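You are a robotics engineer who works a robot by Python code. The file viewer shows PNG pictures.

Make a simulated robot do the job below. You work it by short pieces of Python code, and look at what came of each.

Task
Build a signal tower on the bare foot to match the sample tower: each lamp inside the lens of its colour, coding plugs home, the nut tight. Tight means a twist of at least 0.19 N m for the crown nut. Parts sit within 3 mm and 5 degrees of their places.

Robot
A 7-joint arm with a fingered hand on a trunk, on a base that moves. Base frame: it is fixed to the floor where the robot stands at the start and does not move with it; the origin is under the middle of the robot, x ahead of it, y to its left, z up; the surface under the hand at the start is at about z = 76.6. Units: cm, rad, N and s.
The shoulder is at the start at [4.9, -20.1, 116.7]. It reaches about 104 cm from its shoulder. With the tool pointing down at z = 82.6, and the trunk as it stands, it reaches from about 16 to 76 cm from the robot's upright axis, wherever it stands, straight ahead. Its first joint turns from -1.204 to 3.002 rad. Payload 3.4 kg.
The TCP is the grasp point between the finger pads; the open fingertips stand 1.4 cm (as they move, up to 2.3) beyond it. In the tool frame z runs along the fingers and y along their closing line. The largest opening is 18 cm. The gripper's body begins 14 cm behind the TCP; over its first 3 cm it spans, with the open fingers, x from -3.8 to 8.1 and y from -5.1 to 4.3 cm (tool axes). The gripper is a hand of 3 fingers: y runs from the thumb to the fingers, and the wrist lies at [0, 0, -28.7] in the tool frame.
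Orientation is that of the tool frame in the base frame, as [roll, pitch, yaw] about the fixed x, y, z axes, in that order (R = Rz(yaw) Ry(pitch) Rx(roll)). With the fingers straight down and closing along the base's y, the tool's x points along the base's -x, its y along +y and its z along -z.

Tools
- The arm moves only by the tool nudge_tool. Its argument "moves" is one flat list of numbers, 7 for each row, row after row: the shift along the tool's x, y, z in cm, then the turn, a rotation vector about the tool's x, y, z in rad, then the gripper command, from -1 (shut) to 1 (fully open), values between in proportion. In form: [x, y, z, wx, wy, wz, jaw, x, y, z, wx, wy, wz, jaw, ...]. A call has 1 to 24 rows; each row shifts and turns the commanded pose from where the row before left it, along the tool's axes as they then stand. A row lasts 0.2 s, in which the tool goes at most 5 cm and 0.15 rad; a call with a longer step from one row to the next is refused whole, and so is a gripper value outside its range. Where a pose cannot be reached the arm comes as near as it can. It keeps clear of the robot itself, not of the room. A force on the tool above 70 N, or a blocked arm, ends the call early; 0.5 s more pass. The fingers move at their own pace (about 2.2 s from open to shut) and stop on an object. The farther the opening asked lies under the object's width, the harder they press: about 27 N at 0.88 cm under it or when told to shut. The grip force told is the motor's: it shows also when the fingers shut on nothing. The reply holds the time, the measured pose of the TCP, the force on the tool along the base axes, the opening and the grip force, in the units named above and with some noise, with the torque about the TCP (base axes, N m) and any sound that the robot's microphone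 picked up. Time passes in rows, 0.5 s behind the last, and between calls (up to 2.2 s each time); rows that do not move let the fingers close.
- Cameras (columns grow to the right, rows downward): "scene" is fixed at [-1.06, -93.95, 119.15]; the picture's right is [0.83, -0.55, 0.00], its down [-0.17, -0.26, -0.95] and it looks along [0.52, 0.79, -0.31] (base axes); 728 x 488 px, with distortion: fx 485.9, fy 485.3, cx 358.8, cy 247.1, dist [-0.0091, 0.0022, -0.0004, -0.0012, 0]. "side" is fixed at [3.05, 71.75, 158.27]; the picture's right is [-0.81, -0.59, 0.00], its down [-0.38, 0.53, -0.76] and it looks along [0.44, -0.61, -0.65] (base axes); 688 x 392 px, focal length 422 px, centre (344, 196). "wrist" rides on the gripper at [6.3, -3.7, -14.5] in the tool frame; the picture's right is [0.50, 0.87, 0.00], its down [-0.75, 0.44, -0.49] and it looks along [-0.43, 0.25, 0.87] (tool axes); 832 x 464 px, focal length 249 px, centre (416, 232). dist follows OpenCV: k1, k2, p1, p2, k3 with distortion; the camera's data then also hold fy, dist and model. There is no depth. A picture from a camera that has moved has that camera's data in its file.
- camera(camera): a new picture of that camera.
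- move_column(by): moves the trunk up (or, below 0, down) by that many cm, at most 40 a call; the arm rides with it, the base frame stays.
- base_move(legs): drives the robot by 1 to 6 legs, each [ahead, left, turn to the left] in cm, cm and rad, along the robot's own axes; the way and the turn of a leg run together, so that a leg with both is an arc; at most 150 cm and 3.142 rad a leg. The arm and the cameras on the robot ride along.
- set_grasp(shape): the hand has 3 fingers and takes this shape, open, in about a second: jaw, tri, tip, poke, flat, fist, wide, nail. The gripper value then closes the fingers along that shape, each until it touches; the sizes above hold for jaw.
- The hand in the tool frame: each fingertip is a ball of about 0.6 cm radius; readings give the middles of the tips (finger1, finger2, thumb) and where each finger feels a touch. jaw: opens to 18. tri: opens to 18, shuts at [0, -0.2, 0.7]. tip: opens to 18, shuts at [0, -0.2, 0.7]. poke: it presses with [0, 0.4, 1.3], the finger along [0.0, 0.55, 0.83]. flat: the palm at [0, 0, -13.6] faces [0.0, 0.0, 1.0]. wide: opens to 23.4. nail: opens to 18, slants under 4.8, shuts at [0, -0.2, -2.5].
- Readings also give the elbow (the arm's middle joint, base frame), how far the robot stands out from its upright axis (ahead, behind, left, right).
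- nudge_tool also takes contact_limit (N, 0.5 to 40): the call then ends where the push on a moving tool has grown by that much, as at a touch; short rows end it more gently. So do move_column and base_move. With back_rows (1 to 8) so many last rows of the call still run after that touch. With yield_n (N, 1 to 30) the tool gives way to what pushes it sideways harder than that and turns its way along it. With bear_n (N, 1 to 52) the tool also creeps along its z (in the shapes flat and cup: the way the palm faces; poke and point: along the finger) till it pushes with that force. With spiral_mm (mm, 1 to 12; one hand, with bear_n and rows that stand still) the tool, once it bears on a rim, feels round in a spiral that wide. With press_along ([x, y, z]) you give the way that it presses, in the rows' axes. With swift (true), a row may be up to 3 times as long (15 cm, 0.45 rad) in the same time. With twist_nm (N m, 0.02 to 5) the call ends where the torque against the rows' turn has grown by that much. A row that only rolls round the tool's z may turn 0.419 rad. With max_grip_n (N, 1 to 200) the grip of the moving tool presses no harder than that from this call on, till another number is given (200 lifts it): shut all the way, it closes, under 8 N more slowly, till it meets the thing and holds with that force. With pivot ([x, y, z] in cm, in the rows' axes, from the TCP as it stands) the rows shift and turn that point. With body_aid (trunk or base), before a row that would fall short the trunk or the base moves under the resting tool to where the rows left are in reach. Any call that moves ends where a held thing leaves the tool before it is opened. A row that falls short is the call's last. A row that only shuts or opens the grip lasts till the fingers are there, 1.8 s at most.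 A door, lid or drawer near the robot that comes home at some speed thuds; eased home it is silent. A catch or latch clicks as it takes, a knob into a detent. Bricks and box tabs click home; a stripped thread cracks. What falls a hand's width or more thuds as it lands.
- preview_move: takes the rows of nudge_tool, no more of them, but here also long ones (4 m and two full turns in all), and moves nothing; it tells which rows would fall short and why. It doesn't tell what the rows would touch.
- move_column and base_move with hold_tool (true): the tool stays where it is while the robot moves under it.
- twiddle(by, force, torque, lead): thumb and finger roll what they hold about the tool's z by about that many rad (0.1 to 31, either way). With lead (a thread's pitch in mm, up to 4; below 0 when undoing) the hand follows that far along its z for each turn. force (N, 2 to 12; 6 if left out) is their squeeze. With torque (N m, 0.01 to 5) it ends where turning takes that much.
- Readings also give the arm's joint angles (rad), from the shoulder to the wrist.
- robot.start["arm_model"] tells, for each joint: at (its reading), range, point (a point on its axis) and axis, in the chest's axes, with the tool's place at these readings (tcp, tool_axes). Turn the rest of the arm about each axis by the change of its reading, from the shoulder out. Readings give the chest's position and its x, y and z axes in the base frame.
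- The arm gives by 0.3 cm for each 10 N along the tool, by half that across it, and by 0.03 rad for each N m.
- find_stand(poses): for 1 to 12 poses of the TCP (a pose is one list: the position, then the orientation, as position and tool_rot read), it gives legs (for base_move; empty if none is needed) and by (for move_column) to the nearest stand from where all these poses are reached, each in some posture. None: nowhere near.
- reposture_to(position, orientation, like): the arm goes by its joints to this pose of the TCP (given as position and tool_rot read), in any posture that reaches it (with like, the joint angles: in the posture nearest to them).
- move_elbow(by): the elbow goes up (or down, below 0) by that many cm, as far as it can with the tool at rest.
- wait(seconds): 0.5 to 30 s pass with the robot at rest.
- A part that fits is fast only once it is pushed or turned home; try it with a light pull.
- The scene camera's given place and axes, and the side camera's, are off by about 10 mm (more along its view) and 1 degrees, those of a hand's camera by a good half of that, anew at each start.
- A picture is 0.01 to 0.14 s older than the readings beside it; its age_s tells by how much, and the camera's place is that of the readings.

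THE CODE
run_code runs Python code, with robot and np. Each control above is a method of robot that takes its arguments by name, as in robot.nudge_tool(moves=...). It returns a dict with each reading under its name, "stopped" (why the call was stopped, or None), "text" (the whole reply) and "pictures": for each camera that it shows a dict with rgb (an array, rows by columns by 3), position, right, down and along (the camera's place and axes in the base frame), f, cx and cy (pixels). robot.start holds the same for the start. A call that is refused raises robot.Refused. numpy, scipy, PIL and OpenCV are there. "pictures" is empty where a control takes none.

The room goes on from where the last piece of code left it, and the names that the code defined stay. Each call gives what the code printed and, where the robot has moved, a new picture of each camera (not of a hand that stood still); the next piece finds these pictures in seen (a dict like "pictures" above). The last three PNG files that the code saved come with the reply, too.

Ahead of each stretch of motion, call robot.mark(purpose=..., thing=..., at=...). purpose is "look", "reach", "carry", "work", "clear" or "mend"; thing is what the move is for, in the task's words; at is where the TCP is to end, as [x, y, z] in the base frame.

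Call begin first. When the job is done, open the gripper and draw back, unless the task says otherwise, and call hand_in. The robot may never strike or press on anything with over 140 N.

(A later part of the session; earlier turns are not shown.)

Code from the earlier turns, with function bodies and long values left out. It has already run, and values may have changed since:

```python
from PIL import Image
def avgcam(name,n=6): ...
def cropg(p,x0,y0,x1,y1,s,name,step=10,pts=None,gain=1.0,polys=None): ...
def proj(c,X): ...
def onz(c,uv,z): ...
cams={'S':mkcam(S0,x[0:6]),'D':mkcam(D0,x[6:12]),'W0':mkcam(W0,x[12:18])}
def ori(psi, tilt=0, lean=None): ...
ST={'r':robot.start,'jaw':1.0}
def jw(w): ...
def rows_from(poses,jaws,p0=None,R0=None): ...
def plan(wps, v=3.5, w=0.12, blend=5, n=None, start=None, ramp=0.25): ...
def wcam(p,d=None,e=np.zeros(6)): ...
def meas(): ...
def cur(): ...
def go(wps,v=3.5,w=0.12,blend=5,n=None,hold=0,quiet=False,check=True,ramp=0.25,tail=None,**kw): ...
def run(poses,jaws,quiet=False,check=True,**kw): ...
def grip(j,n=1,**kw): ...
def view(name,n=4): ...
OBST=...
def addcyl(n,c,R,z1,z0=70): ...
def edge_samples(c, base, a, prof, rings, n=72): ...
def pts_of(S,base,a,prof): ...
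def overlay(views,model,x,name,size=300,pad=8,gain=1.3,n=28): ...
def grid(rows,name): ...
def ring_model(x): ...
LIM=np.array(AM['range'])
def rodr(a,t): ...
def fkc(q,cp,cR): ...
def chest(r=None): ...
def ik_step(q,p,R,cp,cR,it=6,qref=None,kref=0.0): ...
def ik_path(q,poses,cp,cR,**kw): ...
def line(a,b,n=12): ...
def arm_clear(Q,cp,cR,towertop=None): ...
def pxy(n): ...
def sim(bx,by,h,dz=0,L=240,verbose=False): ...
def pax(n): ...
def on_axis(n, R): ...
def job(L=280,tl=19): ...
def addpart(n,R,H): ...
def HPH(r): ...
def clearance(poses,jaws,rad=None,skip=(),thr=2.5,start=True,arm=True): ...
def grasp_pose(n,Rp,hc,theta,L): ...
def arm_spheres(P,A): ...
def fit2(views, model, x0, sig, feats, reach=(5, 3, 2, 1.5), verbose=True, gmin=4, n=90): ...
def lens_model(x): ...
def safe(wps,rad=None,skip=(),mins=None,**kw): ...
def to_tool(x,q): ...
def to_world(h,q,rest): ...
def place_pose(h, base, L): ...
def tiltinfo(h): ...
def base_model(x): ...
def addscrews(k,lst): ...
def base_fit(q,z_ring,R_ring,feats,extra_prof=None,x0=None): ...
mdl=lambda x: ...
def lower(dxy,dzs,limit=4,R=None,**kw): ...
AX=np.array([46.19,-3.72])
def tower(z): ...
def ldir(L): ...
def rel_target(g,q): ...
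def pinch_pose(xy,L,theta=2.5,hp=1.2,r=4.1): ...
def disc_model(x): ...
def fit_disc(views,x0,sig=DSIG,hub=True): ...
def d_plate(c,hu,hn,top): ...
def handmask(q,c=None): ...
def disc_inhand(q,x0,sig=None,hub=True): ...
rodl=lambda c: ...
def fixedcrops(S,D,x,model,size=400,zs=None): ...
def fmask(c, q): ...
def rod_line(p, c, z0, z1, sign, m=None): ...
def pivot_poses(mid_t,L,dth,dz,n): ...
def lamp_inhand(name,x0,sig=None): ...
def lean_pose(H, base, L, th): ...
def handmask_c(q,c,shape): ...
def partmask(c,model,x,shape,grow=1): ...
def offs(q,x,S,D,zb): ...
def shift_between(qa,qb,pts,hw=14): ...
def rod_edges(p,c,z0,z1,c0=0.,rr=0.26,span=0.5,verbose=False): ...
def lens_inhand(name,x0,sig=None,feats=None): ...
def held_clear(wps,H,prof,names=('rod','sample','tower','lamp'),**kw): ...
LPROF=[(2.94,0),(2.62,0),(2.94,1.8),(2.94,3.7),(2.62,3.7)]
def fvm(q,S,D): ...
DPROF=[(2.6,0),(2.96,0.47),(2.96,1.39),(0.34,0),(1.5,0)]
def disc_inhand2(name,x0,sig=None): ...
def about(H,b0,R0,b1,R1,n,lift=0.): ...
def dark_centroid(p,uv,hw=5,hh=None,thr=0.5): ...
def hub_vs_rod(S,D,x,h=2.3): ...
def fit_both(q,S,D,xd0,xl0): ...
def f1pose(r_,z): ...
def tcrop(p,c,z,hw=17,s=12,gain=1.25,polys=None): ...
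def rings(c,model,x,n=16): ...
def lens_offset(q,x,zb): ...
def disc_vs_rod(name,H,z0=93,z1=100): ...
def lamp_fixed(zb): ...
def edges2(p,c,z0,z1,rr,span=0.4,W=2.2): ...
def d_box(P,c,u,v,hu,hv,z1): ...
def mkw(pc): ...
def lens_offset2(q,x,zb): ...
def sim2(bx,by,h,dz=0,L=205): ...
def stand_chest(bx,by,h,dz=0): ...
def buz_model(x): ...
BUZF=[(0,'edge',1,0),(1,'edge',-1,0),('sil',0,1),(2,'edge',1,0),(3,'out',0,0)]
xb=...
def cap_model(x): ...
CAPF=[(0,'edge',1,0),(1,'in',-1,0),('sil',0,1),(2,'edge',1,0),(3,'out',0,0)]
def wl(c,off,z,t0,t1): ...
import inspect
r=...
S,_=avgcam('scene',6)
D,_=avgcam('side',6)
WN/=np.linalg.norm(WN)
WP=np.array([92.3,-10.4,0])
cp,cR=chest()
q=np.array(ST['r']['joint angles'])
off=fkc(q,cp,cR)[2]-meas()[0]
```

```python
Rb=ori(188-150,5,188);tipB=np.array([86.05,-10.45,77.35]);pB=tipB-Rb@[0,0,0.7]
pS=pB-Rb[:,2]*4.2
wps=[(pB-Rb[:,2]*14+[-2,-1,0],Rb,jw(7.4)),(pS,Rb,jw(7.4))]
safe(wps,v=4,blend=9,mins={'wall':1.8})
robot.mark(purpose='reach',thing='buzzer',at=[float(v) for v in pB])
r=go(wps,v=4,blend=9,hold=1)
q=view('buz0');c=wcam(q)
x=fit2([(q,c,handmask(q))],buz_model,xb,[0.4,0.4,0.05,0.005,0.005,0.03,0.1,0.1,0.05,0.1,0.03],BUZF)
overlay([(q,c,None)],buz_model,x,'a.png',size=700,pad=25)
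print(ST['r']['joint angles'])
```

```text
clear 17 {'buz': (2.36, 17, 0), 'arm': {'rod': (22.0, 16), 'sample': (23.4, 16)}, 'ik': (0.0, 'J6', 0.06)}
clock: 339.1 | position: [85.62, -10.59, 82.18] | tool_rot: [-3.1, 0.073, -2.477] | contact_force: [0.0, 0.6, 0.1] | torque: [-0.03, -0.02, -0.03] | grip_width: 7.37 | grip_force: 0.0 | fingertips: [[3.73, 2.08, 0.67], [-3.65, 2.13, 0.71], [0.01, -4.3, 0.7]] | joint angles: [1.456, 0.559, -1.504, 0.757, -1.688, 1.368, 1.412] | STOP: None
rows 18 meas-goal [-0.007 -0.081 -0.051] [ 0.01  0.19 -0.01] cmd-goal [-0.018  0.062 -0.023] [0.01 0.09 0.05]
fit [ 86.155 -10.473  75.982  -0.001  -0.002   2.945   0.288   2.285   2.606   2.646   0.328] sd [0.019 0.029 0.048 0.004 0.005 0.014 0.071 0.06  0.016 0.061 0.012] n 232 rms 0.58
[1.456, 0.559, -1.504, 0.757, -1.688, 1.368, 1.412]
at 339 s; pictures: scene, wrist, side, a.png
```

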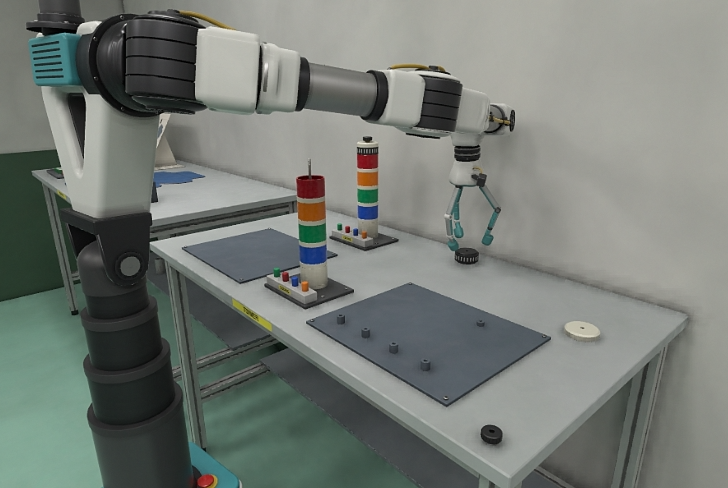

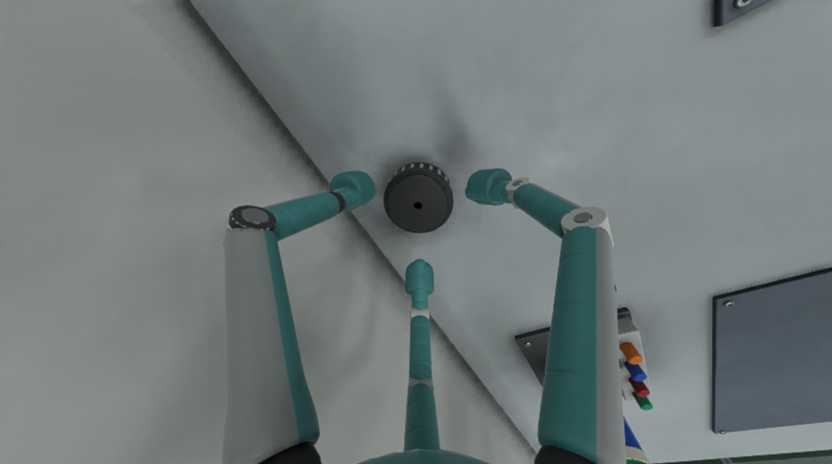

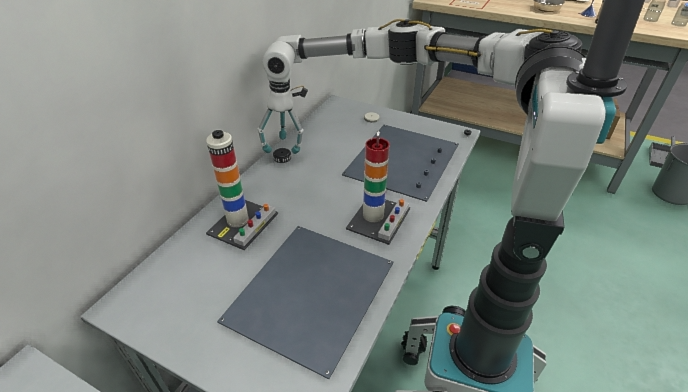

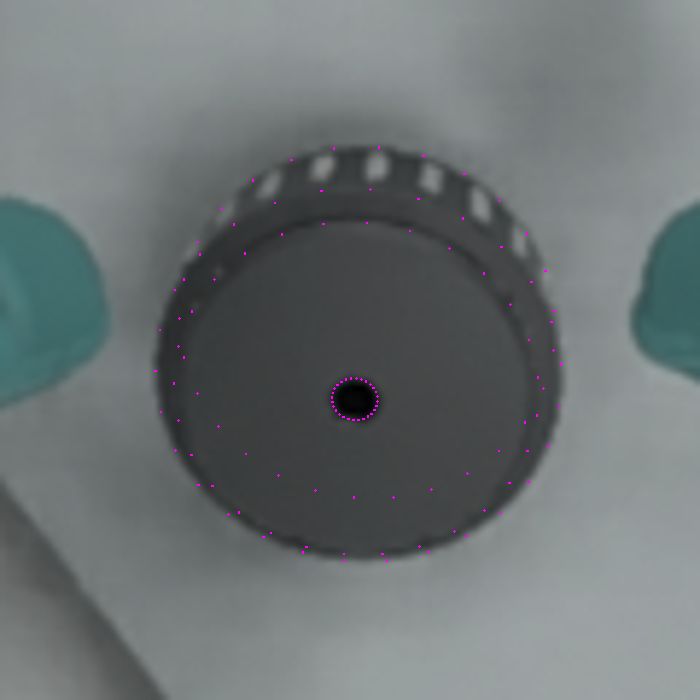

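```python
xb=x.copy();addcyl('buz',xb[:2],2.95,78.65)
tipB=np.r_[xb[:2],xb[2]+1.35];pB=rel_target(tipB-Rb@[0,0,0.7],q)
wps=[(pB,Rb,None)]
safe(wps,v=1.2,mins={'wall':1.8,'buz':0.3})
r=go(wps,v=1.2,hold=1,contact_limit=6)
q=view('buz1');c=wcam(q)
x=fit2([(q,c,handmask(q))],buz_model,xb,[0.3,0.3,0.05,0.005,0.005,0.01,0.05,0.05,0.02,0.05,0.02],BUZF)
H=to_tool(x,q);print(tiltinfo(H), 'axis at tip plane',H[0]+H[1]*(0.7-H[0][2])/H[1][2])
T,R=meas();print('tips z',(T+q['tips']@R.T)[:,2]-x[2],'gaps',np.linalg.norm((T+q['tips']@R.T)[:,:2]-x[:2],axis=1)-3.55)
overlay([(q,c,None)],buz_model,x,'a.png',size=700,pad=25)
```

```text
clear 5 {'table': (0.43, 5, 0), 'buz': (0.67, 4, 2), 'matR': (0.44, 5, 2), 'foot': (0.81, 5, 1), 'wall': (2.35, 5, 12), 'arm': {'rod': (20.1, 4), 'sample': (22.9, 4)}, 'ik': (0.0, 'J4', 0.62)}
clock: 341.3 | position: [86.15, -10.26, 77.89] | tool_rot: [-3.1, 0.073, -2.477] | contact_force: [0.6, 0.5, 0.1] | torque: [0.02, 0.0, -0.02] | grip_width: 7.37 | grip_force: 0.0 | fingertips: [[3.73, 2.08, 0.67], [-3.65, 2.13, 0.71], [0.01, -4.3, 0.7]] | joint angles: [1.401, 0.511, -1.503, 0.663, -1.689, 1.309, 1.368] | STOP: None
rows 6 meas-goal [ 0.065  0.079 -0.168] [ 0.01  0.19 -0.01] cmd-goal [-0.02  -0.03  -0.009] [ 0.04 -0.13 -0.  ]
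fit [ 86.222 -10.456  75.939  -0.002  -0.004   2.931   0.288   2.25    2.629   2.637   0.332] sd [0.013 0.021 0.04  0.004 0.004 0.008 0.038 0.031 0.011 0.032 0.009] n 233 rms 0.62
tilt 4.7 toward tool angle 32, base [ 0.21 -0.12  1.95] axis at tip plane [ 0.12  -0.172  0.7  ]
tips z [0.925 1.421 1.431] gaps [0.695 0.859 0.578]
at 341 s; pictures: scene, wrist, side, a.png
```

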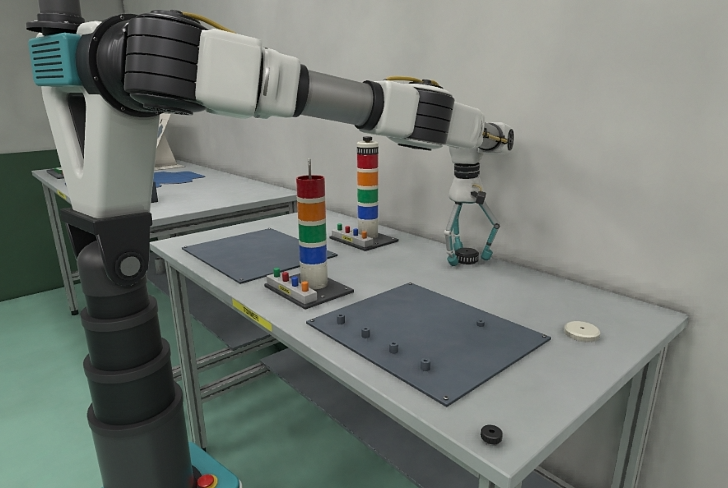

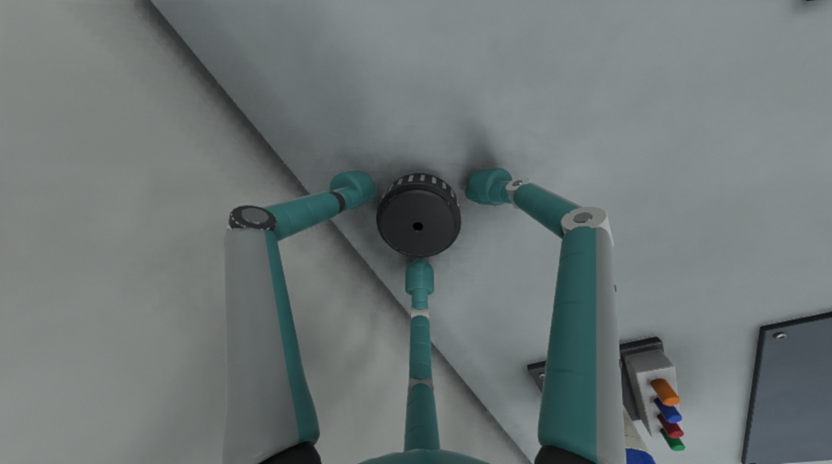

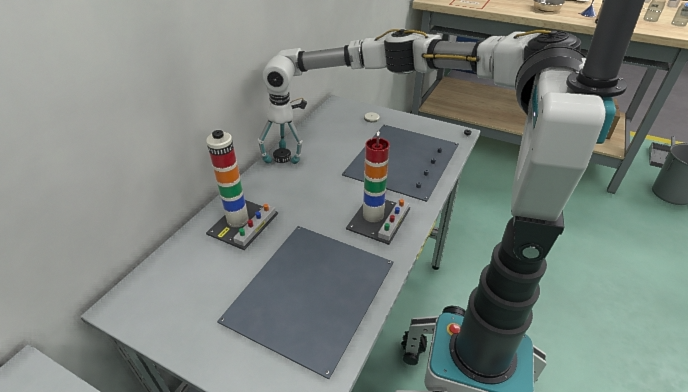

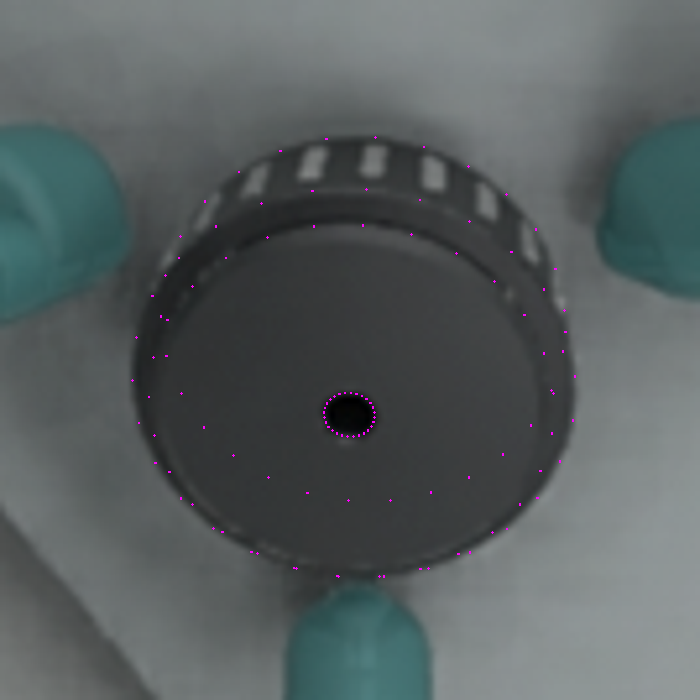

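```python
pc,Rc=cur();d=Rc@np.array([0.10,-0.14,0]);d[2]=0.05
r=run([(pc+d,Rc)]*4,[jw(7.0),-1,-1,-1],check=False,max_grip_n=7)
print(r['text'])
q=view('buz2');c=wcam(q)
x=fit2([(q,c,handmask(q))],buz_model,xb,[0.3,0.3,0.08,0.05,0.05,0.01,0.03,0.03,0.02,0.03,0.02],BUZF)
H=to_tool(x,q);print(tiltinfo(H), 'axis at tip plane',H[0]+H[1]*(0.7-H[0][2])/H[1][2])
overlay([(q,c,None)],buz_model,x,'a.png',size=700,pad=25)
```

```text
clock: 343.0 | position: [86.13, -10.52, 78.05] | tool_rot: [-3.1, 0.073, -2.477] | contact_force: [-0.1, 0.0, -0.3] | mean force: [-0.17, -0.44, 0.54] | torque: [0.02, 0.04, 0.04] | grip_width: 5.61 | grip_force: 6.7 | fingertips: [[2.9, 1.7, 0.71], [-2.87, 1.68, 0.69], [0.0, -3.36, 0.78]] | touch: [[2.62, 1.5, 0.66], [-2.53, 1.55, 0.7], [0.04, -3.02, 0.8]] | joint angles: [1.401, 0.517, -1.503, 0.668, -1.689, 1.309, 1.367] | STOP: None
rows 4 meas-goal [ 0.058  0.021 -0.049] [-0.03  0.32 -0.  ] cmd-goal [0.003 0.003 0.003] [-0.06  0.05  0.04]
clock: 343.0
position: [86.13, -10.52, 78.05]
tool_rot: [-3.1, 0.073, -2.477]
contact_force: [-0.1, 0.0, -0.3]
mean force: [-0.17, -0.44, 0.54]
torque: [0.02, 0.04, 0.04]
grip_width: 5.61
grip_force: 6.7
shape: tip
fingertips: [[2.9, 1.7, 0.71], [-2.87, 1.68, 0.69], [0.0, -3.36, 0.78]]
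touch: [[2.62, 1.5, 0.66], [-2.53, 1.55, 0.7], [0.04, -3.02, 0.8]]
joint angles: [1.401, 0.517, -1.503, 0.668, -1.689, 1.309, 1.367]
elbow: [53.16, -28.96, 114.39]
joints allow a turn about the tool's z of: [1.571, -4.363]
trunk travel left (down, up): [-32.3, 22.0]
robot x, y, heading: [6.55, -5.4, 0.299]
stands out: [79.5, 28.1, 27.0, 43.4]
chest position: [8.62, -5.17, 121.53]
chest axes: [[0.9538, 0.2949, -0.0579], [-0.2951, 0.9554, 0.0043], [0.0566, 0.013, 0.9983]]
fit [ 86.251 -10.485  75.999  -0.022  -0.009   2.944   0.3     2.268   2.621   2.653   0.334] sd [0.017 0.026 0.047 0.006 0.008 0.008 0.027 0.025 0.013 0.026 0.009] n 211 rms 0.6
tilt 3.5 toward tool angle 35, base [0.03 0.04 2.05] axis at tip plane [-0.035 -0.009  0.7  ]
at 343 s; pictures: scene, wrist, side, a.png
```

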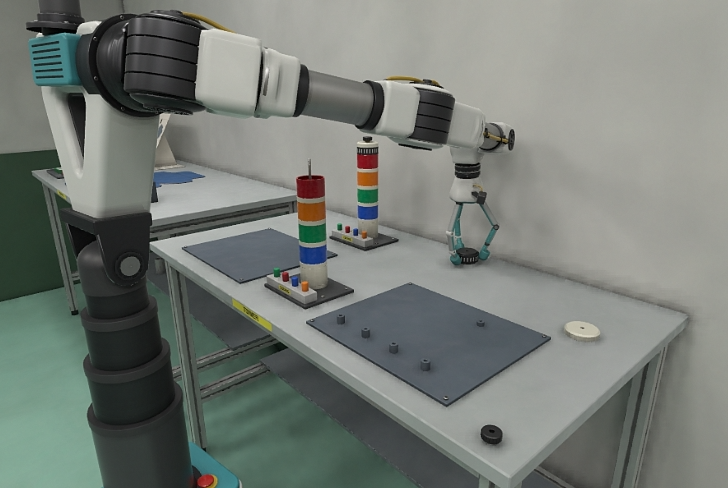

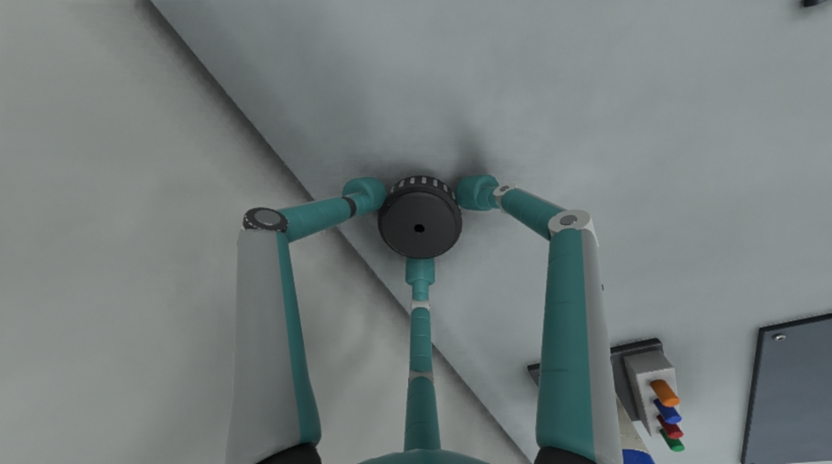

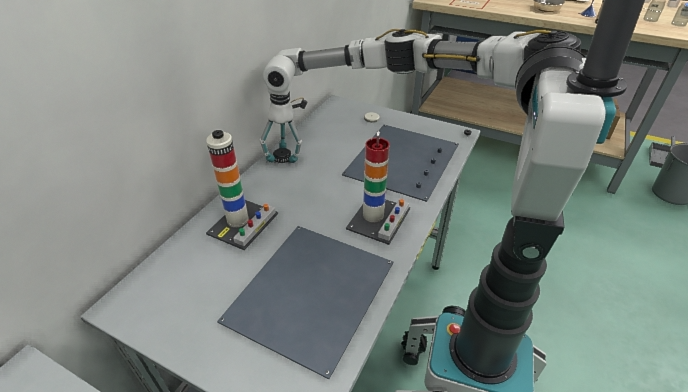

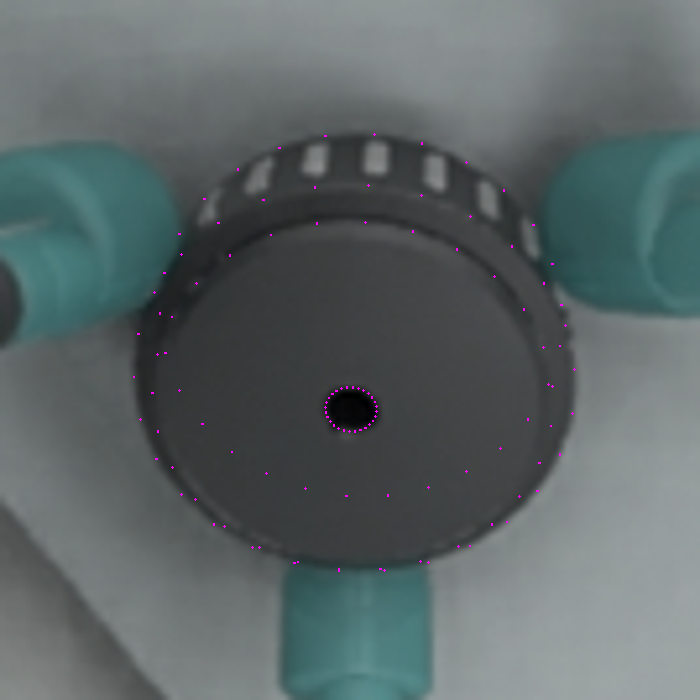

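```python
OBST.pop('buz',None)
BPROF=[(2.62,0),(2.95,0.3),(2.95,2.27),(2.62,2.65),(0.34,0),(1.5,0)]
Hb=H;pc,Rc=cur()
pT,RT=place_pose(Hb,[AX[0]-0.04,AX[1]-0.05,105.4],185)
wps=[(pc-Rc[:,2]*7,Rc,None),(np.r_[pT[:2]+[11,-2],pT[2]+3.0],RT,None),(pT+[0,0,2.2],RT,None),(pT,RT,None)]
safe(wps,rad=3.4,v=3.6,blend=6,mins={'wall':1.8,'table':0.1,'matR':-9,'foot':-9});held_clear(wps,Hb,BPROF,v=3.6,blend=6)
poses,jaws,_=plan(wps,v=3.6,blend=6);print(np.array([p for p,_ in poses]).round(1)[-8:])
print(robot.preview_move(moves=rows_from(poses,jaws,pc,Rc)[:24*7])['text'][:300])
```

```text
clear 21 {'table': (0.55, 0, 0), 'matR': (0.77, 0, 2), 'foot': (2.02, 0, 11), 'arm': {'rod': (20.6, 0), 'sample': (23.2, 0)}, 'ik': (0.0, 'J6', 0.15)}
held {'rod': (0.97, 21), 'sample': (22.26, 10), 'tower': (4.85, 21)}
[[ 59.9  -6.3 107.7]
 [ 56.8  -5.7 109.4]
 [ 53.3  -5.1 110.1]
 [ 50.3  -4.6 109.9]
 [ 48.   -4.1 109.5]
 [ 46.5  -3.9 108.7]
 [ 46.1  -3.8 107.8]
 [ 46.1  -3.8 107.5]]
every row is in reach
fingertips at the last pose, as now bent (base frame): [[42.8, -4.1, 106.5], [47.5, -0.8, 106.8], [48.1, -6.6, 106.9]]
at 343 s; pictures: scene, wrist, side
```

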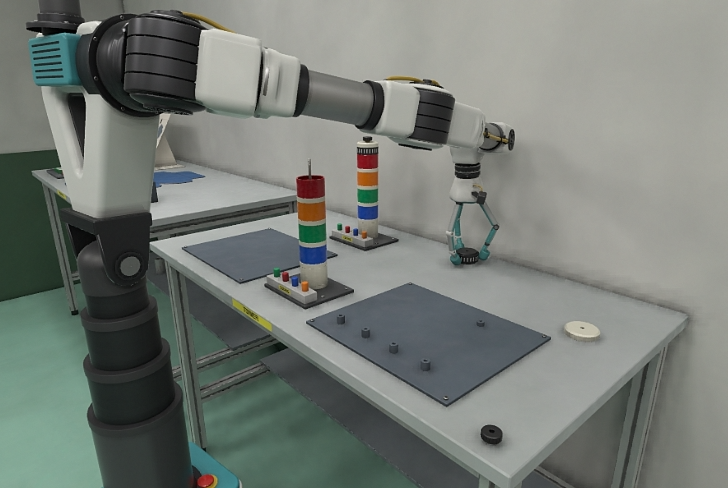

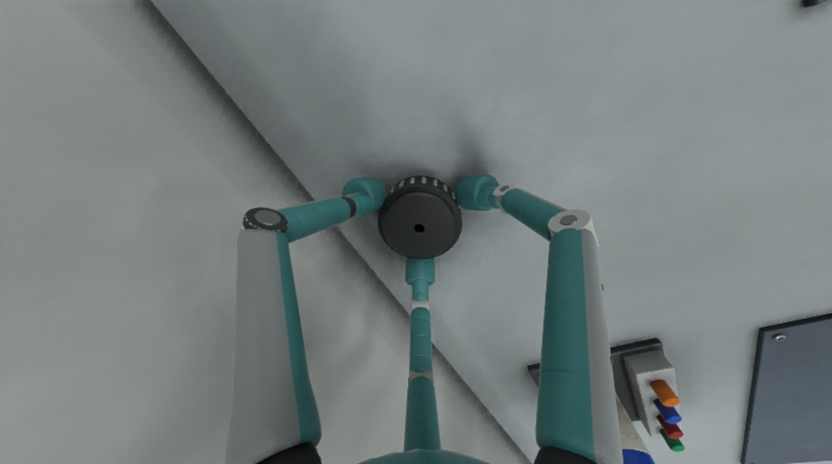

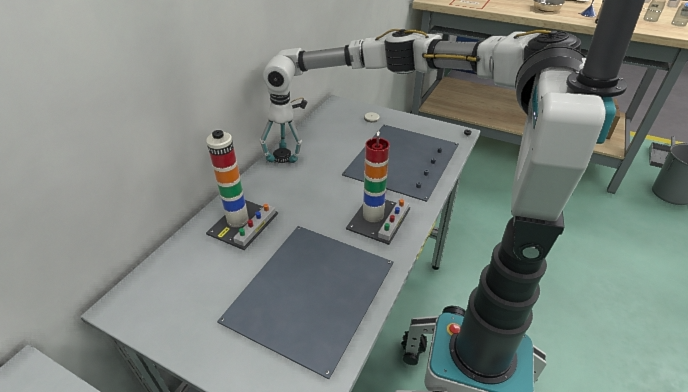

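```python
robot.mark(purpose='carry',thing='buzzer',at=[float(v) for v in place_pose(Hb,[*AX,100.25],185)[0]])
r=go(wps,v=3.6,blend=6,hold=1)
q=view('buz3');c=wcam(q)
x=fit2([(q,c,handmask(q))],buz_model,to_world(Hb,q,xb[5:]),[0.2,0.2,0.1,0.05,0.05,0.01,0.03,0.03,0.02,0.03,0.02],BUZF)
H=to_tool(x,q);print(tiltinfo(H))
S,_=avgcam('scene',8);D,_=avgcam('side',8)
ims=overlay([(q,c,None)],buz_model,x,None,size=450,pad=25)
grid([ims+[tcrop(S,cams['S'],104.5,hw=28,s=8),tcrop(D,cams['D'],104.5,hw=22,s=10)]],'a.png')
for p,cn in((S,'S'),(D,'D')):
    print(cn,'rod',rod_edges(p,cams[cn],102.3,103.8)[::2],'buz',edges2(p,cams[cn],x[2]+0.4,x[2]+1.9,2.95))
```

```text
clock: 347.8 | position: [46.02, -3.8, 107.51] | tool_rot: [-3.109, 0.051, -2.527] | contact_force: [0.5, 0.1, -0.5] | torque: [0.05, -0.02, 0.0] | grip_width: 5.61 | grip_force: 7.5 | fingertips: [[2.89, 1.59, 0.73], [-2.89, 1.63, 0.68], [0.0, -3.36, 0.78]] | touch: [[2.6, 1.57, 0.68], [-2.59, 1.48, 0.71], [0.09, -2.97, 0.65]] | joint angles: [1.895, 0.756, -1.445, 2.084, -1.309, 1.745, 2.615] | STOP: None
rows 22 meas-goal [-0.053 -0.017  0.057] [0.12 0.05 0.17] cmd-goal [ 0.009 -0.04   0.006] [-0.05 -0.01  0.01]
fit [ 46.131  -3.796 105.448  -0.007   0.002   2.944   0.319   2.249   2.619   2.65    0.332] sd [0.018 0.027 0.051 0.007 0.008 0.009 0.028 0.026 0.014 0.027 0.01 ] n 210 rms 0.73
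tilt 3.1 toward tool angle 30, base [0.01 0.01 2.07]
S rod (np.float64(0.023189239377352025), np.float64(0.525361125876431)) buz (np.float64(-0.019), np.float64(5.19))
D rod (np.float64(0.06355410284413142), np.float64(0.5025637046209886)) buz (np.float64(0.018), np.float64(5.8))
at 348 s; pictures: scene, wrist, side, a.png
```

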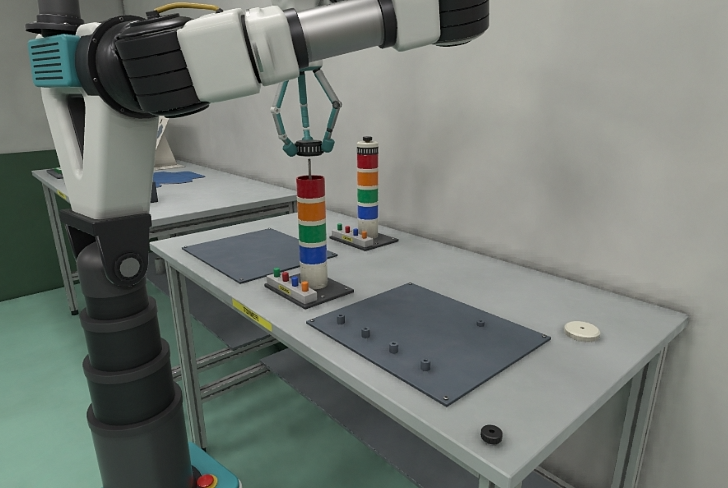

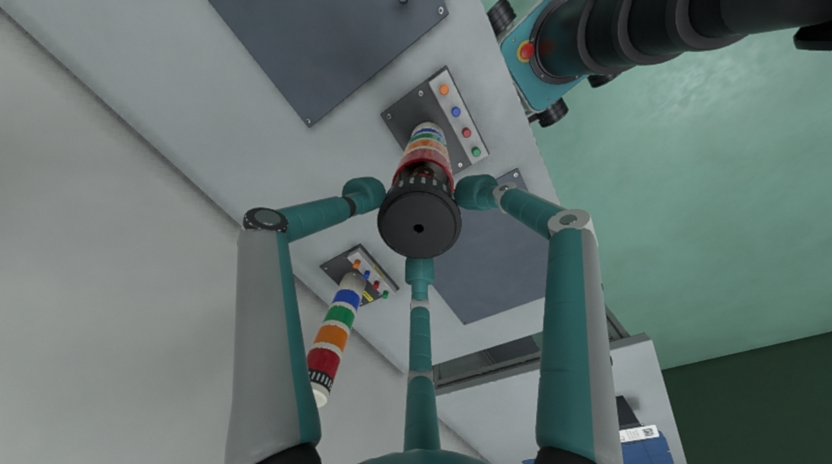

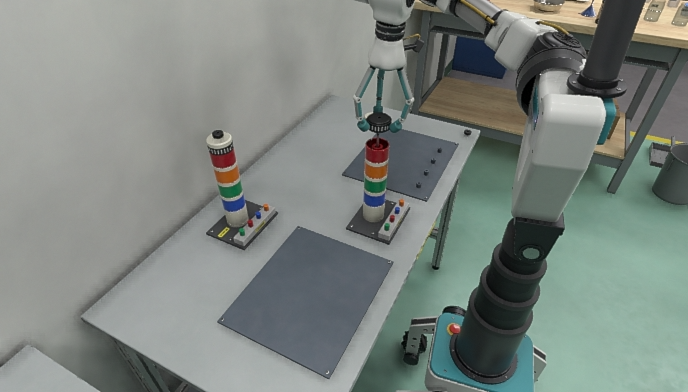

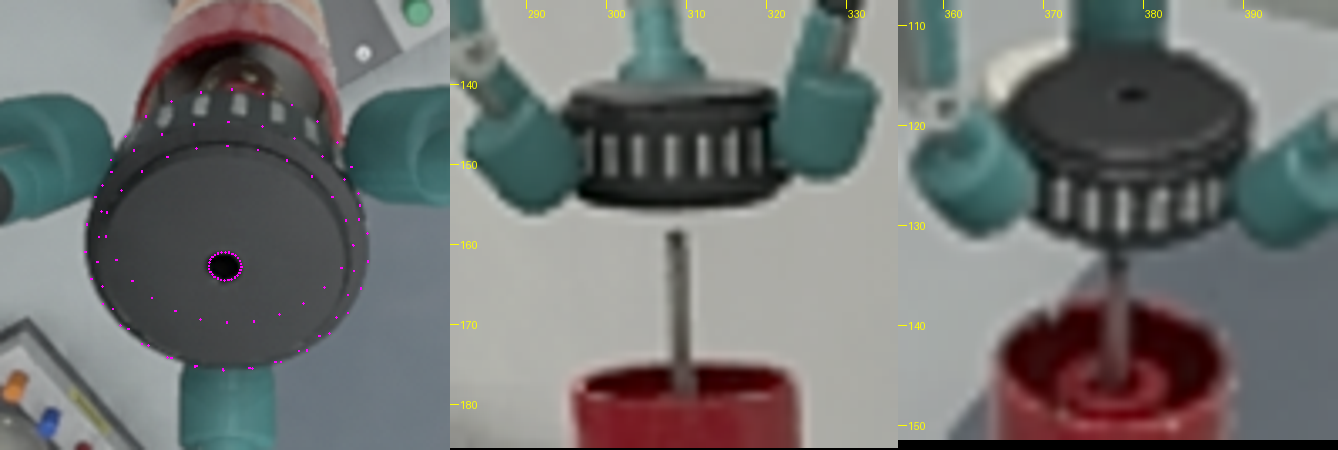

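```python
for z0,z1,rr in((107.55,107.8,2.62),(107.3,107.5,2.95),(105.15,105.35,2.62),(105.25,105.45,2.62),(105.5,105.7,2.95)):
    print(z0,z1,rr,'S',edges2(S,cams['S'],z0,z1,rr,span=0.3),'D',edges2(D,cams['D'],z0,z1,rr,span=0.3))
# bore centre in the side picture
cu=proj(cams['D'],[*AX,107.95]);g=D['f32'].mean(2);yy,xx=np.mgrid[int(cu[1])-3:int(cu[1])+4,int(cu[0])-4:int(cu[0])+5];pt=g[yy,xx];w=np.clip(np.median(pt)-pt-6,0,None)
hb=np.array([(w*xx).sum(),(w*yy).sum()])/w.sum();print('bore px',hb,'axis px',cu)
for z in(107.8,107.9,108.0,108.1):
    P=onz(cams['D'],hb,z);print(z,P[:2]-AX,'lat',(P[:2]-AX)@[-0.87,-0.5])
xx_=fit2(fvm(q,S,D),buz_model,np.r_[x[:2],x[2]-0.2,x[3:]],[0.2,0.2,0.2,0.03,0.03,0.01,0.02,0.02,0.01,0.02,0.01],[(0,'edge',1,0),(1,'edge',-1,0),('sil',0,1),(2,'edge',-1,0),(3,'out',0,0)],reach=(2,1.5,1.5))
ims=overlay([(S,cams['S'],None),(D,cams['D'],None)],buz_model,xx_,'a.png',size=600,pad=8)
for p,cn in((S,'S'),(D,'D')): print(cn,rod_edges(p,cams[cn],103.4,104.3)[::2] if cn=='S' else rod_edges(p,cams[cn],102.6,103.6)[::2])
```

```text
107.55 107.8 2.62 S (np.float64(0.041), np.float64(5.32)) D (np.float64(0.047), np.float64(5.62))
107.3 107.5 2.95 S (np.float64(-0.017), np.float64(5.45)) D (np.float64(0.014), np.float64(5.99))
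105.15 105.35 2.62 S (np.float64(-0.119), np.float64(5.45)) D (np.float64(-0.061), np.float64(4.85))
105.25 105.45 2.62 S (np.float64(0.091), np.float64(5.06)) D (np.float64(-0.078), np.float64(4.88))
105.5 105.7 2.95 S (np.float64(0.05), np.float64(5.82)) D (np.float64(-0.123), np.float64(5.8))
bore px [378.962 117.   ] axis px [378.285 117.462]
107.8 [ 0.108 -0.498] lat 0.15500505472953402
107.9 [ 0.023 -0.347] lat 0.1540972810091282
108.0 [-0.063 -0.196] lat 0.15318950728873748
108.1 [-0.149 -0.045] lat 0.15228173356833968
fit [ 46.204  -3.893 105.247  -0.016  -0.038   2.945   0.309   2.258   2.619   2.651   0.332] sd [0.053 0.055 0.024 0.011 0.01  0.01  0.019 0.019 0.01  0.018 0.01 ] n 236 rms 0.35
S (np.float64(0.010219326375432075), np.float64(0.5443333760023659))
D (np.float64(0.014815670018904145), np.float64(0.49690377426316257))
at 348 s; pictures: a.png
```

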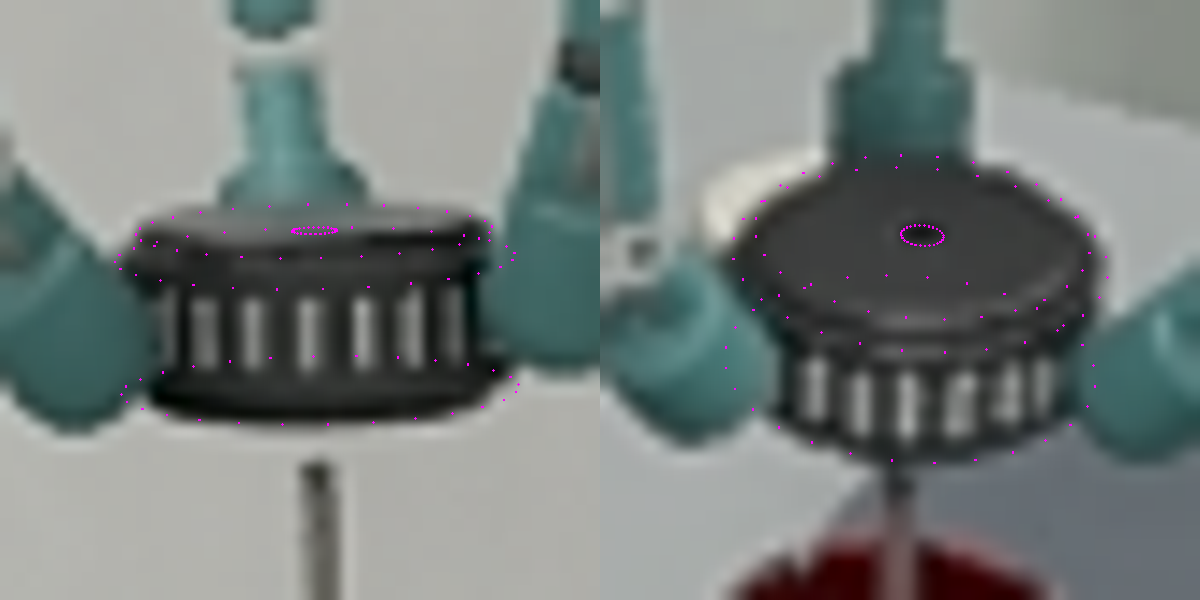

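```python
Hb=H
r=lower(np.array([0.02,0.085]),[0.1,0.3,0.55,0.8,1.05,1.4,1.9,2.5,3.1,3.6],limit=3)
q=view('buz4');c=wcam(q)
x=fit2([(q,c,handmask(q))],buz_model,to_world(Hb,q,xb[5:]),[0.2,0.2,0.1,0.05,0.05,0.01,0.03,0.03,0.02,0.03,0.02],BUZF)
H=to_tool(x,q);print(tiltinfo(H))
S,_=avgcam('scene',6);D,_=avgcam('side',6)
ims=overlay([(q,c,None)],buz_model,x,None,size=450,pad=25)
grid([ims+[tcrop(S,cams['S'],102.5,hw=28,s=8),tcrop(D,cams['D'],102.5,hw=22,s=10)]],'a.png')
```

```text
clock: 350.4 | position: [46.05, -3.87, 103.87] | tool_rot: [-3.109, 0.053, -2.525] | contact_force: [0.0, 0.5, 1.1] | torque: [0.02, -0.01, -0.02] | grip_width: 5.59 | grip_force: 7.2 | fingertips: [[2.92, 1.67, 0.65], [-2.89, 1.63, 0.68], [0.0, -3.36, 0.78]] | touch: [[2.58, 1.43, 0.65], [-2.55, 1.39, 0.71], [0.03, -3.04, 0.72]] | joint angles: [1.838, 0.768, -1.477, 2.121, -1.379, 1.7, 2.623] | STOP: None
rows 10 meas-goal [-0.051 -0.132  0.011] [ 0.23 -0.03  0.27] cmd-goal [-0.017  0.017  0.009] [0.06 0.07 0.03]
fit [ 46.144  -3.868 101.854  -0.009   0.001   2.943   0.289   2.264   2.62    2.67    0.369] sd [0.018 0.026 0.052 0.007 0.008 0.009 0.027 0.026 0.014 0.028 0.012] n 206 rms 0.75
tilt 3.1 toward tool angle 30, base [0.03 0.01 2.02]
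at 350 s; pictures: scene, wrist, side, a.png
```

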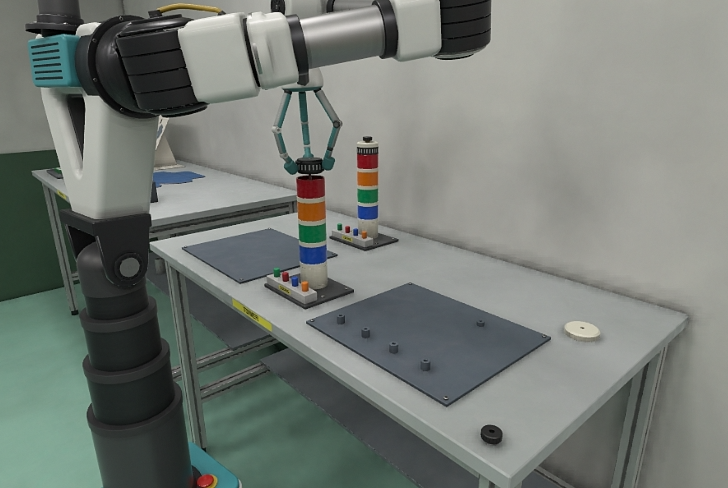

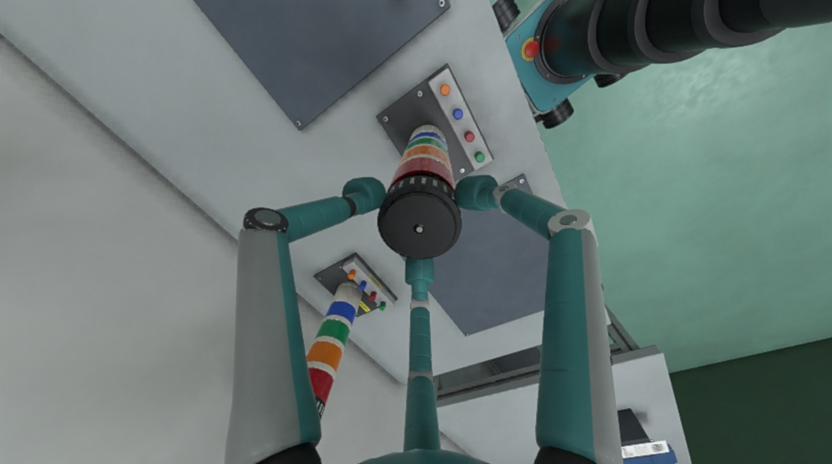

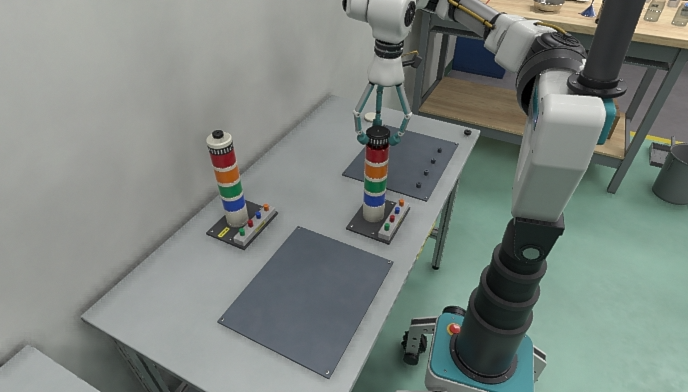

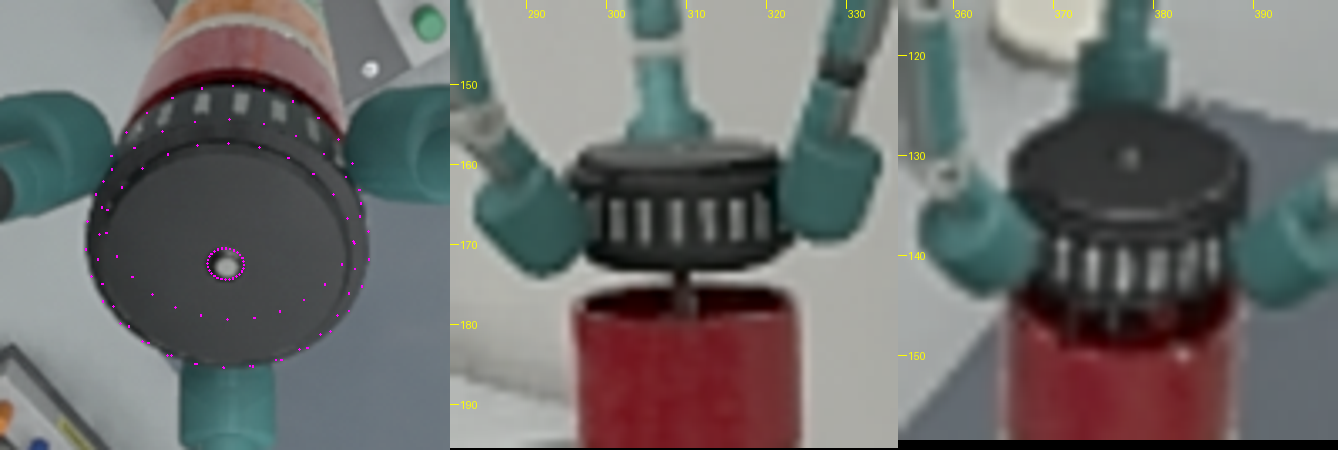

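```python
Hb=H
r=lower(np.array([0.0,0.02]),[0.3,0.6,0.85,1.05,1.2,1.35,1.5,1.62,1.74],limit=3)
q=view('buz5');c=wcam(q)
x=fit2([(q,c,handmask(q))],buz_model,to_world(Hb,q,xb[5:]),[0.2,0.2,0.1,0.05,0.05,0.01,0.03,0.03,0.02,0.03,0.02],BUZF[:4])
H=to_tool(x,q);print(tiltinfo(H))
S,_=avgcam('scene',6);D,_=avgcam('side',6)
ims=overlay([(q,c,None)],buz_model,x,None,size=450,pad=25)
def scrop(p,c,z,hw=17,s=12,gain=1.25):
    cu=proj(c,[76.3,19.4,z]).round().astype(int);return cropg(p,cu[0]-hw,cu[1]-hw,cu[0]+hw,cu[1]+hw,s,None,gain=gain)
grid([ims+[tcrop(S,cams['S'],101.5,hw=28,s=8),tcrop(D,cams['D'],101.5,hw=22,s=10)],[scrop(S,cams['S'],101.5,hw=20,s=11),scrop(D,cams['D'],101.5,hw=22,s=10)]],'a.png')
```

```text
clock: 353.1 | position: [46.06, -3.74, 102.39] | tool_rot: [-3.109, 0.053, -2.525] | contact_force: [-0.4, 0.2, 1.3] | torque: [0.01, -0.02, 0.0] | grip_width: 5.59 | grip_force: 7.0 | fingertips: [[2.92, 1.57, 0.7], [-2.89, 1.63, 0.68], [0.0, -3.36, 0.78]] | touch: [[2.54, 1.49, 0.6], [-2.57, 1.41, 0.8], [0.05, -3.03, 0.7]] | joint angles: [1.813, 0.768, -1.489, 2.131, -1.408, 1.682, 2.628] | stopped in row 9: the force on the tool changed by as much as was asked; the commanded pose now lies on the row's line, as far along as the tool got | STOP: stopped in row 9: the force on the tool changed by as much as was asked; the commanded pose now lies on the row's line, as far along as the tool got
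rows 9 meas-goal [-0.024 -0.039  0.262] [ 0.18 -0.11  0.24] cmd-goal [0.007 0.014 0.154] [-0.08 -0.1  -0.04]
fit [ 46.181  -3.697 100.33   -0.023  -0.042   2.946   0.307   2.275   2.599   2.633   0.328] sd [0.017 0.026 0.053 0.006 0.008 0.009 0.028 0.027 0.014 0.029 0.02 ] n 118 rms 0.68
tilt 3.1 toward tool angle 79, base [-0.01  0.03  2.06]
at 353 s; pictures: scene, wrist, side, a.png
```

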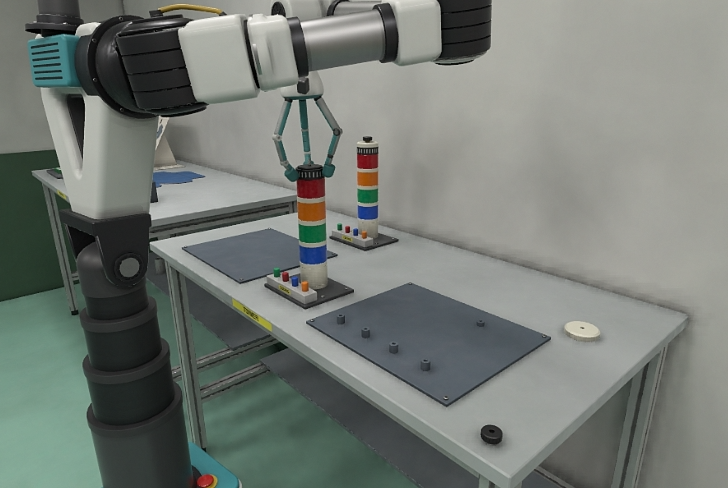

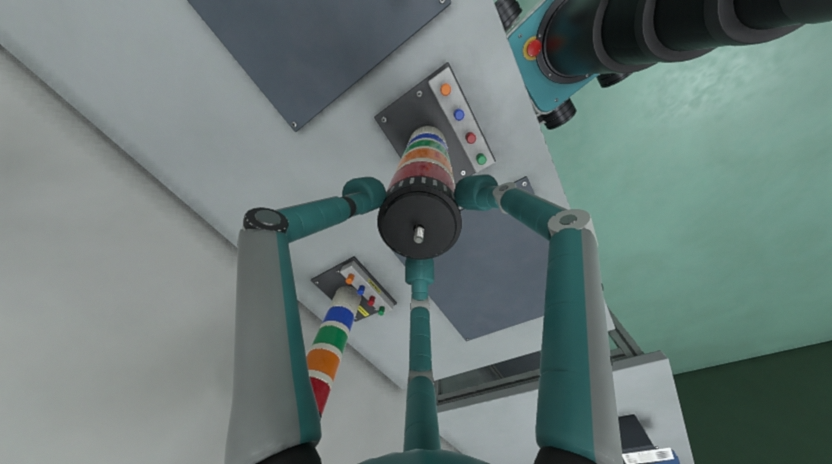

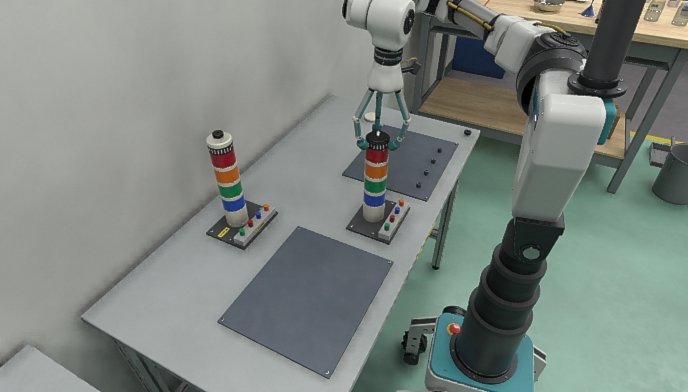

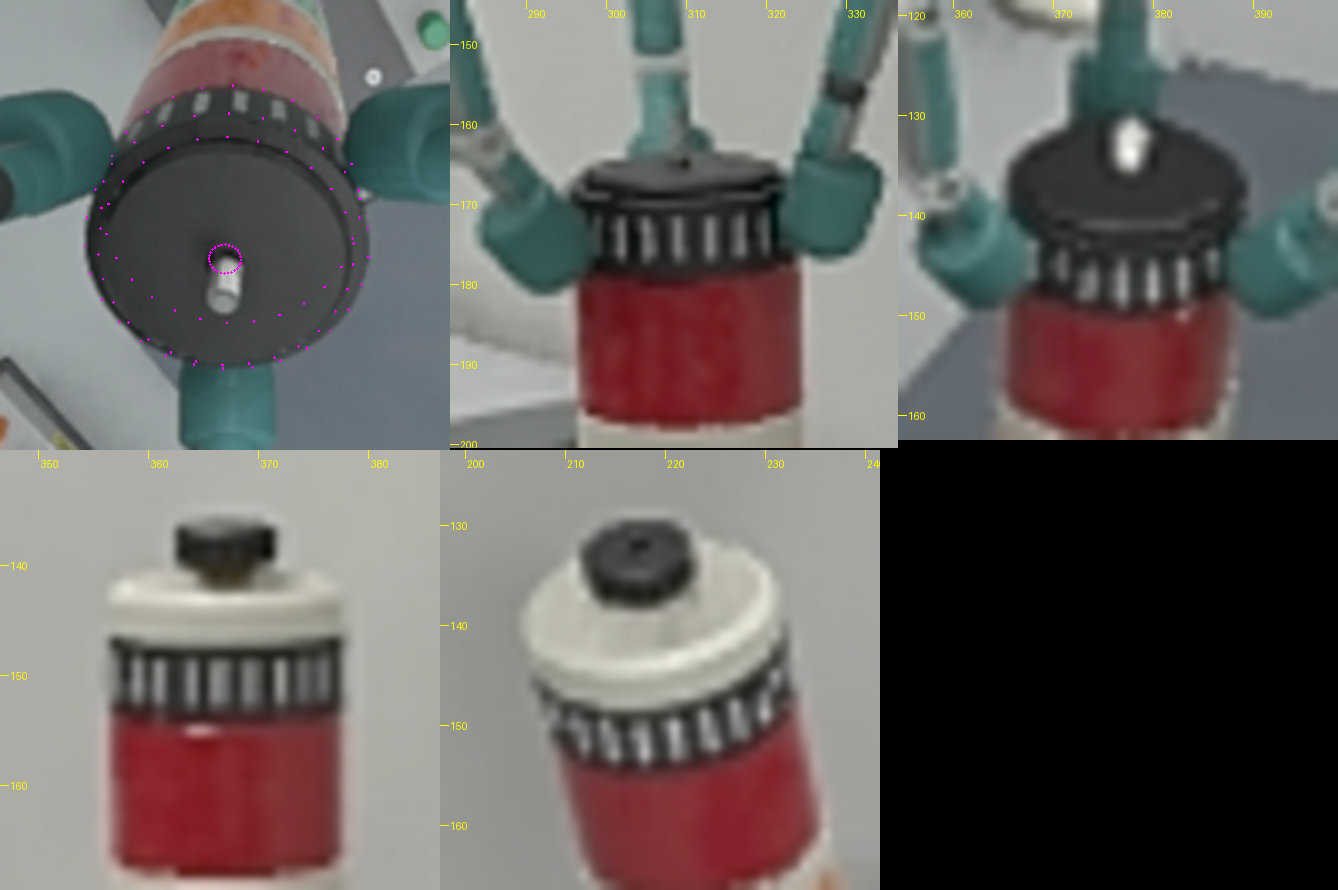

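```python
pc,Rc=cur();print('cmd base when seated',pc+Rc@Hb[0],pc+Rc@H[0]);SEATB=pc+Rc@Hb[0]
tower(102.9);addcyl('cap',[75.6,-49.7],2.96,77.2)
Rk=ori(185-150);pK=np.array([75.6,-49.7,76.0+0.8+0.7]);pS=pK+[0,0,4]
up=pc+[0,0,6.5]
wps=[(up,Rc,jw(7.4)),(np.r_[pc[:2]+[7,-11],pc[2]+5],Rk,None),(pS+[-2,3,7],Rk,None),(pS,Rk,None)]
jw0=ST['jaw'];ST['jaw']=jw(7.4)
safe(wps,v=4,blend=6,mins={'tower':0.2})
poses,jaws,_=plan(wps,v=4,blend=6);ST['jaw']=jw0
robot.mark(purpose='clear',thing='buzzer',at=[float(v) for v in up])
r=grip(jw(7.4))
robot.mark(purpose='reach',thing='cap',at=[float(v) for v in pK])
r=go(wps,v=4,blend=6,hold=1)
q=view('cap0');c=wcam(q)
x=fit2([(q,c,handmask(q))],cap_model,[75.6,-49.7,76.0,0,0,2.96,0.8,2.6,1.15,0.34],[0.4,0.4,0.04,0.005,0.005,0.03,0.15,0.15,0.15,0.03],CAPF)
S,_=avgcam('scene',6);D,_=avgcam('side',6)
ims=overlay([(q,c,None),(S,cams['S'],None)],cap_model,x,None,size=600,pad=12,gain=0.8)
grid([ims,[tcrop(S,cams['S'],101.5,hw=28,s=8),tcrop(D,cams['D'],101.5,hw=22,s=10)]],'a.png')
```

```text
cmd base when seated [ 46.186  -3.695 100.266] [ 46.213  -3.654 100.222]
clear 23 {'tower': (0.79, 1, 2), 'arm': {'rod': (22.9, 0), 'sample': (36.1, 0)}, 'ik': (0.0, 'J6', 0.19)}
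clock: 354.9 | position: [46.07, -3.75, 102.36] | tool_rot: [-3.107, 0.05, -2.527] | contact_force: [0.0, 0.4, 0.1] | mean force: [-0.24, 0.22, 0.22] | torque: [-0.03, 0.03, -0.01] | grip_width: 7.41 | grip_force: 0.0 | fingertips: [[3.79, 2.24, 0.65], [-3.8, 2.2, 0.81], [0.01, -4.3, 0.66]] | joint angles: [1.813, 0.768, -1.491, 2.129, -1.408, 1.684, 2.628] | STOP: None
rows 1 meas-goal [-0.022 -0.063  0.077] [0.07 0.07 0.17] cmd-goal [-0.014  0.008  0.007] [ 0.06 -0.03 -0.02]
clock: 360.5 | position: [75.57, -49.67, 81.43] | tool_rot: [3.139, 0.004, -2.527] | contact_force: [-0.5, -0.9, 0.3] | torque: [0.0, 0.02, 0.01] | grip_width: 7.42 | grip_force: 0.2 | fingertips: [[3.79, 2.24, 0.65], [-3.8, 2.2, 0.81], [0.01, -4.3, 0.66]] | joint angles: [1.407, 1.251, -1.585, 0.974, -1.504, 1.344, 0.972] | STOP: None
rows 24 meas-goal [-0.03  0.03 -0.07] [ 0.25 -0.1   0.21] cmd-goal [ 0.041  0.037 -0.059] [0.02 0.02 0.09]
fit [ 75.664 -49.501  76.009   0.002   0.004   2.978   0.298   3.091   0.651   0.325] sd [0.013 0.024 0.039 0.005 0.005 0.017 0.076 0.015 0.066 0.012] n 221 rms 0.7
at 361 s; pictures: scene, wrist, side, a.png
```

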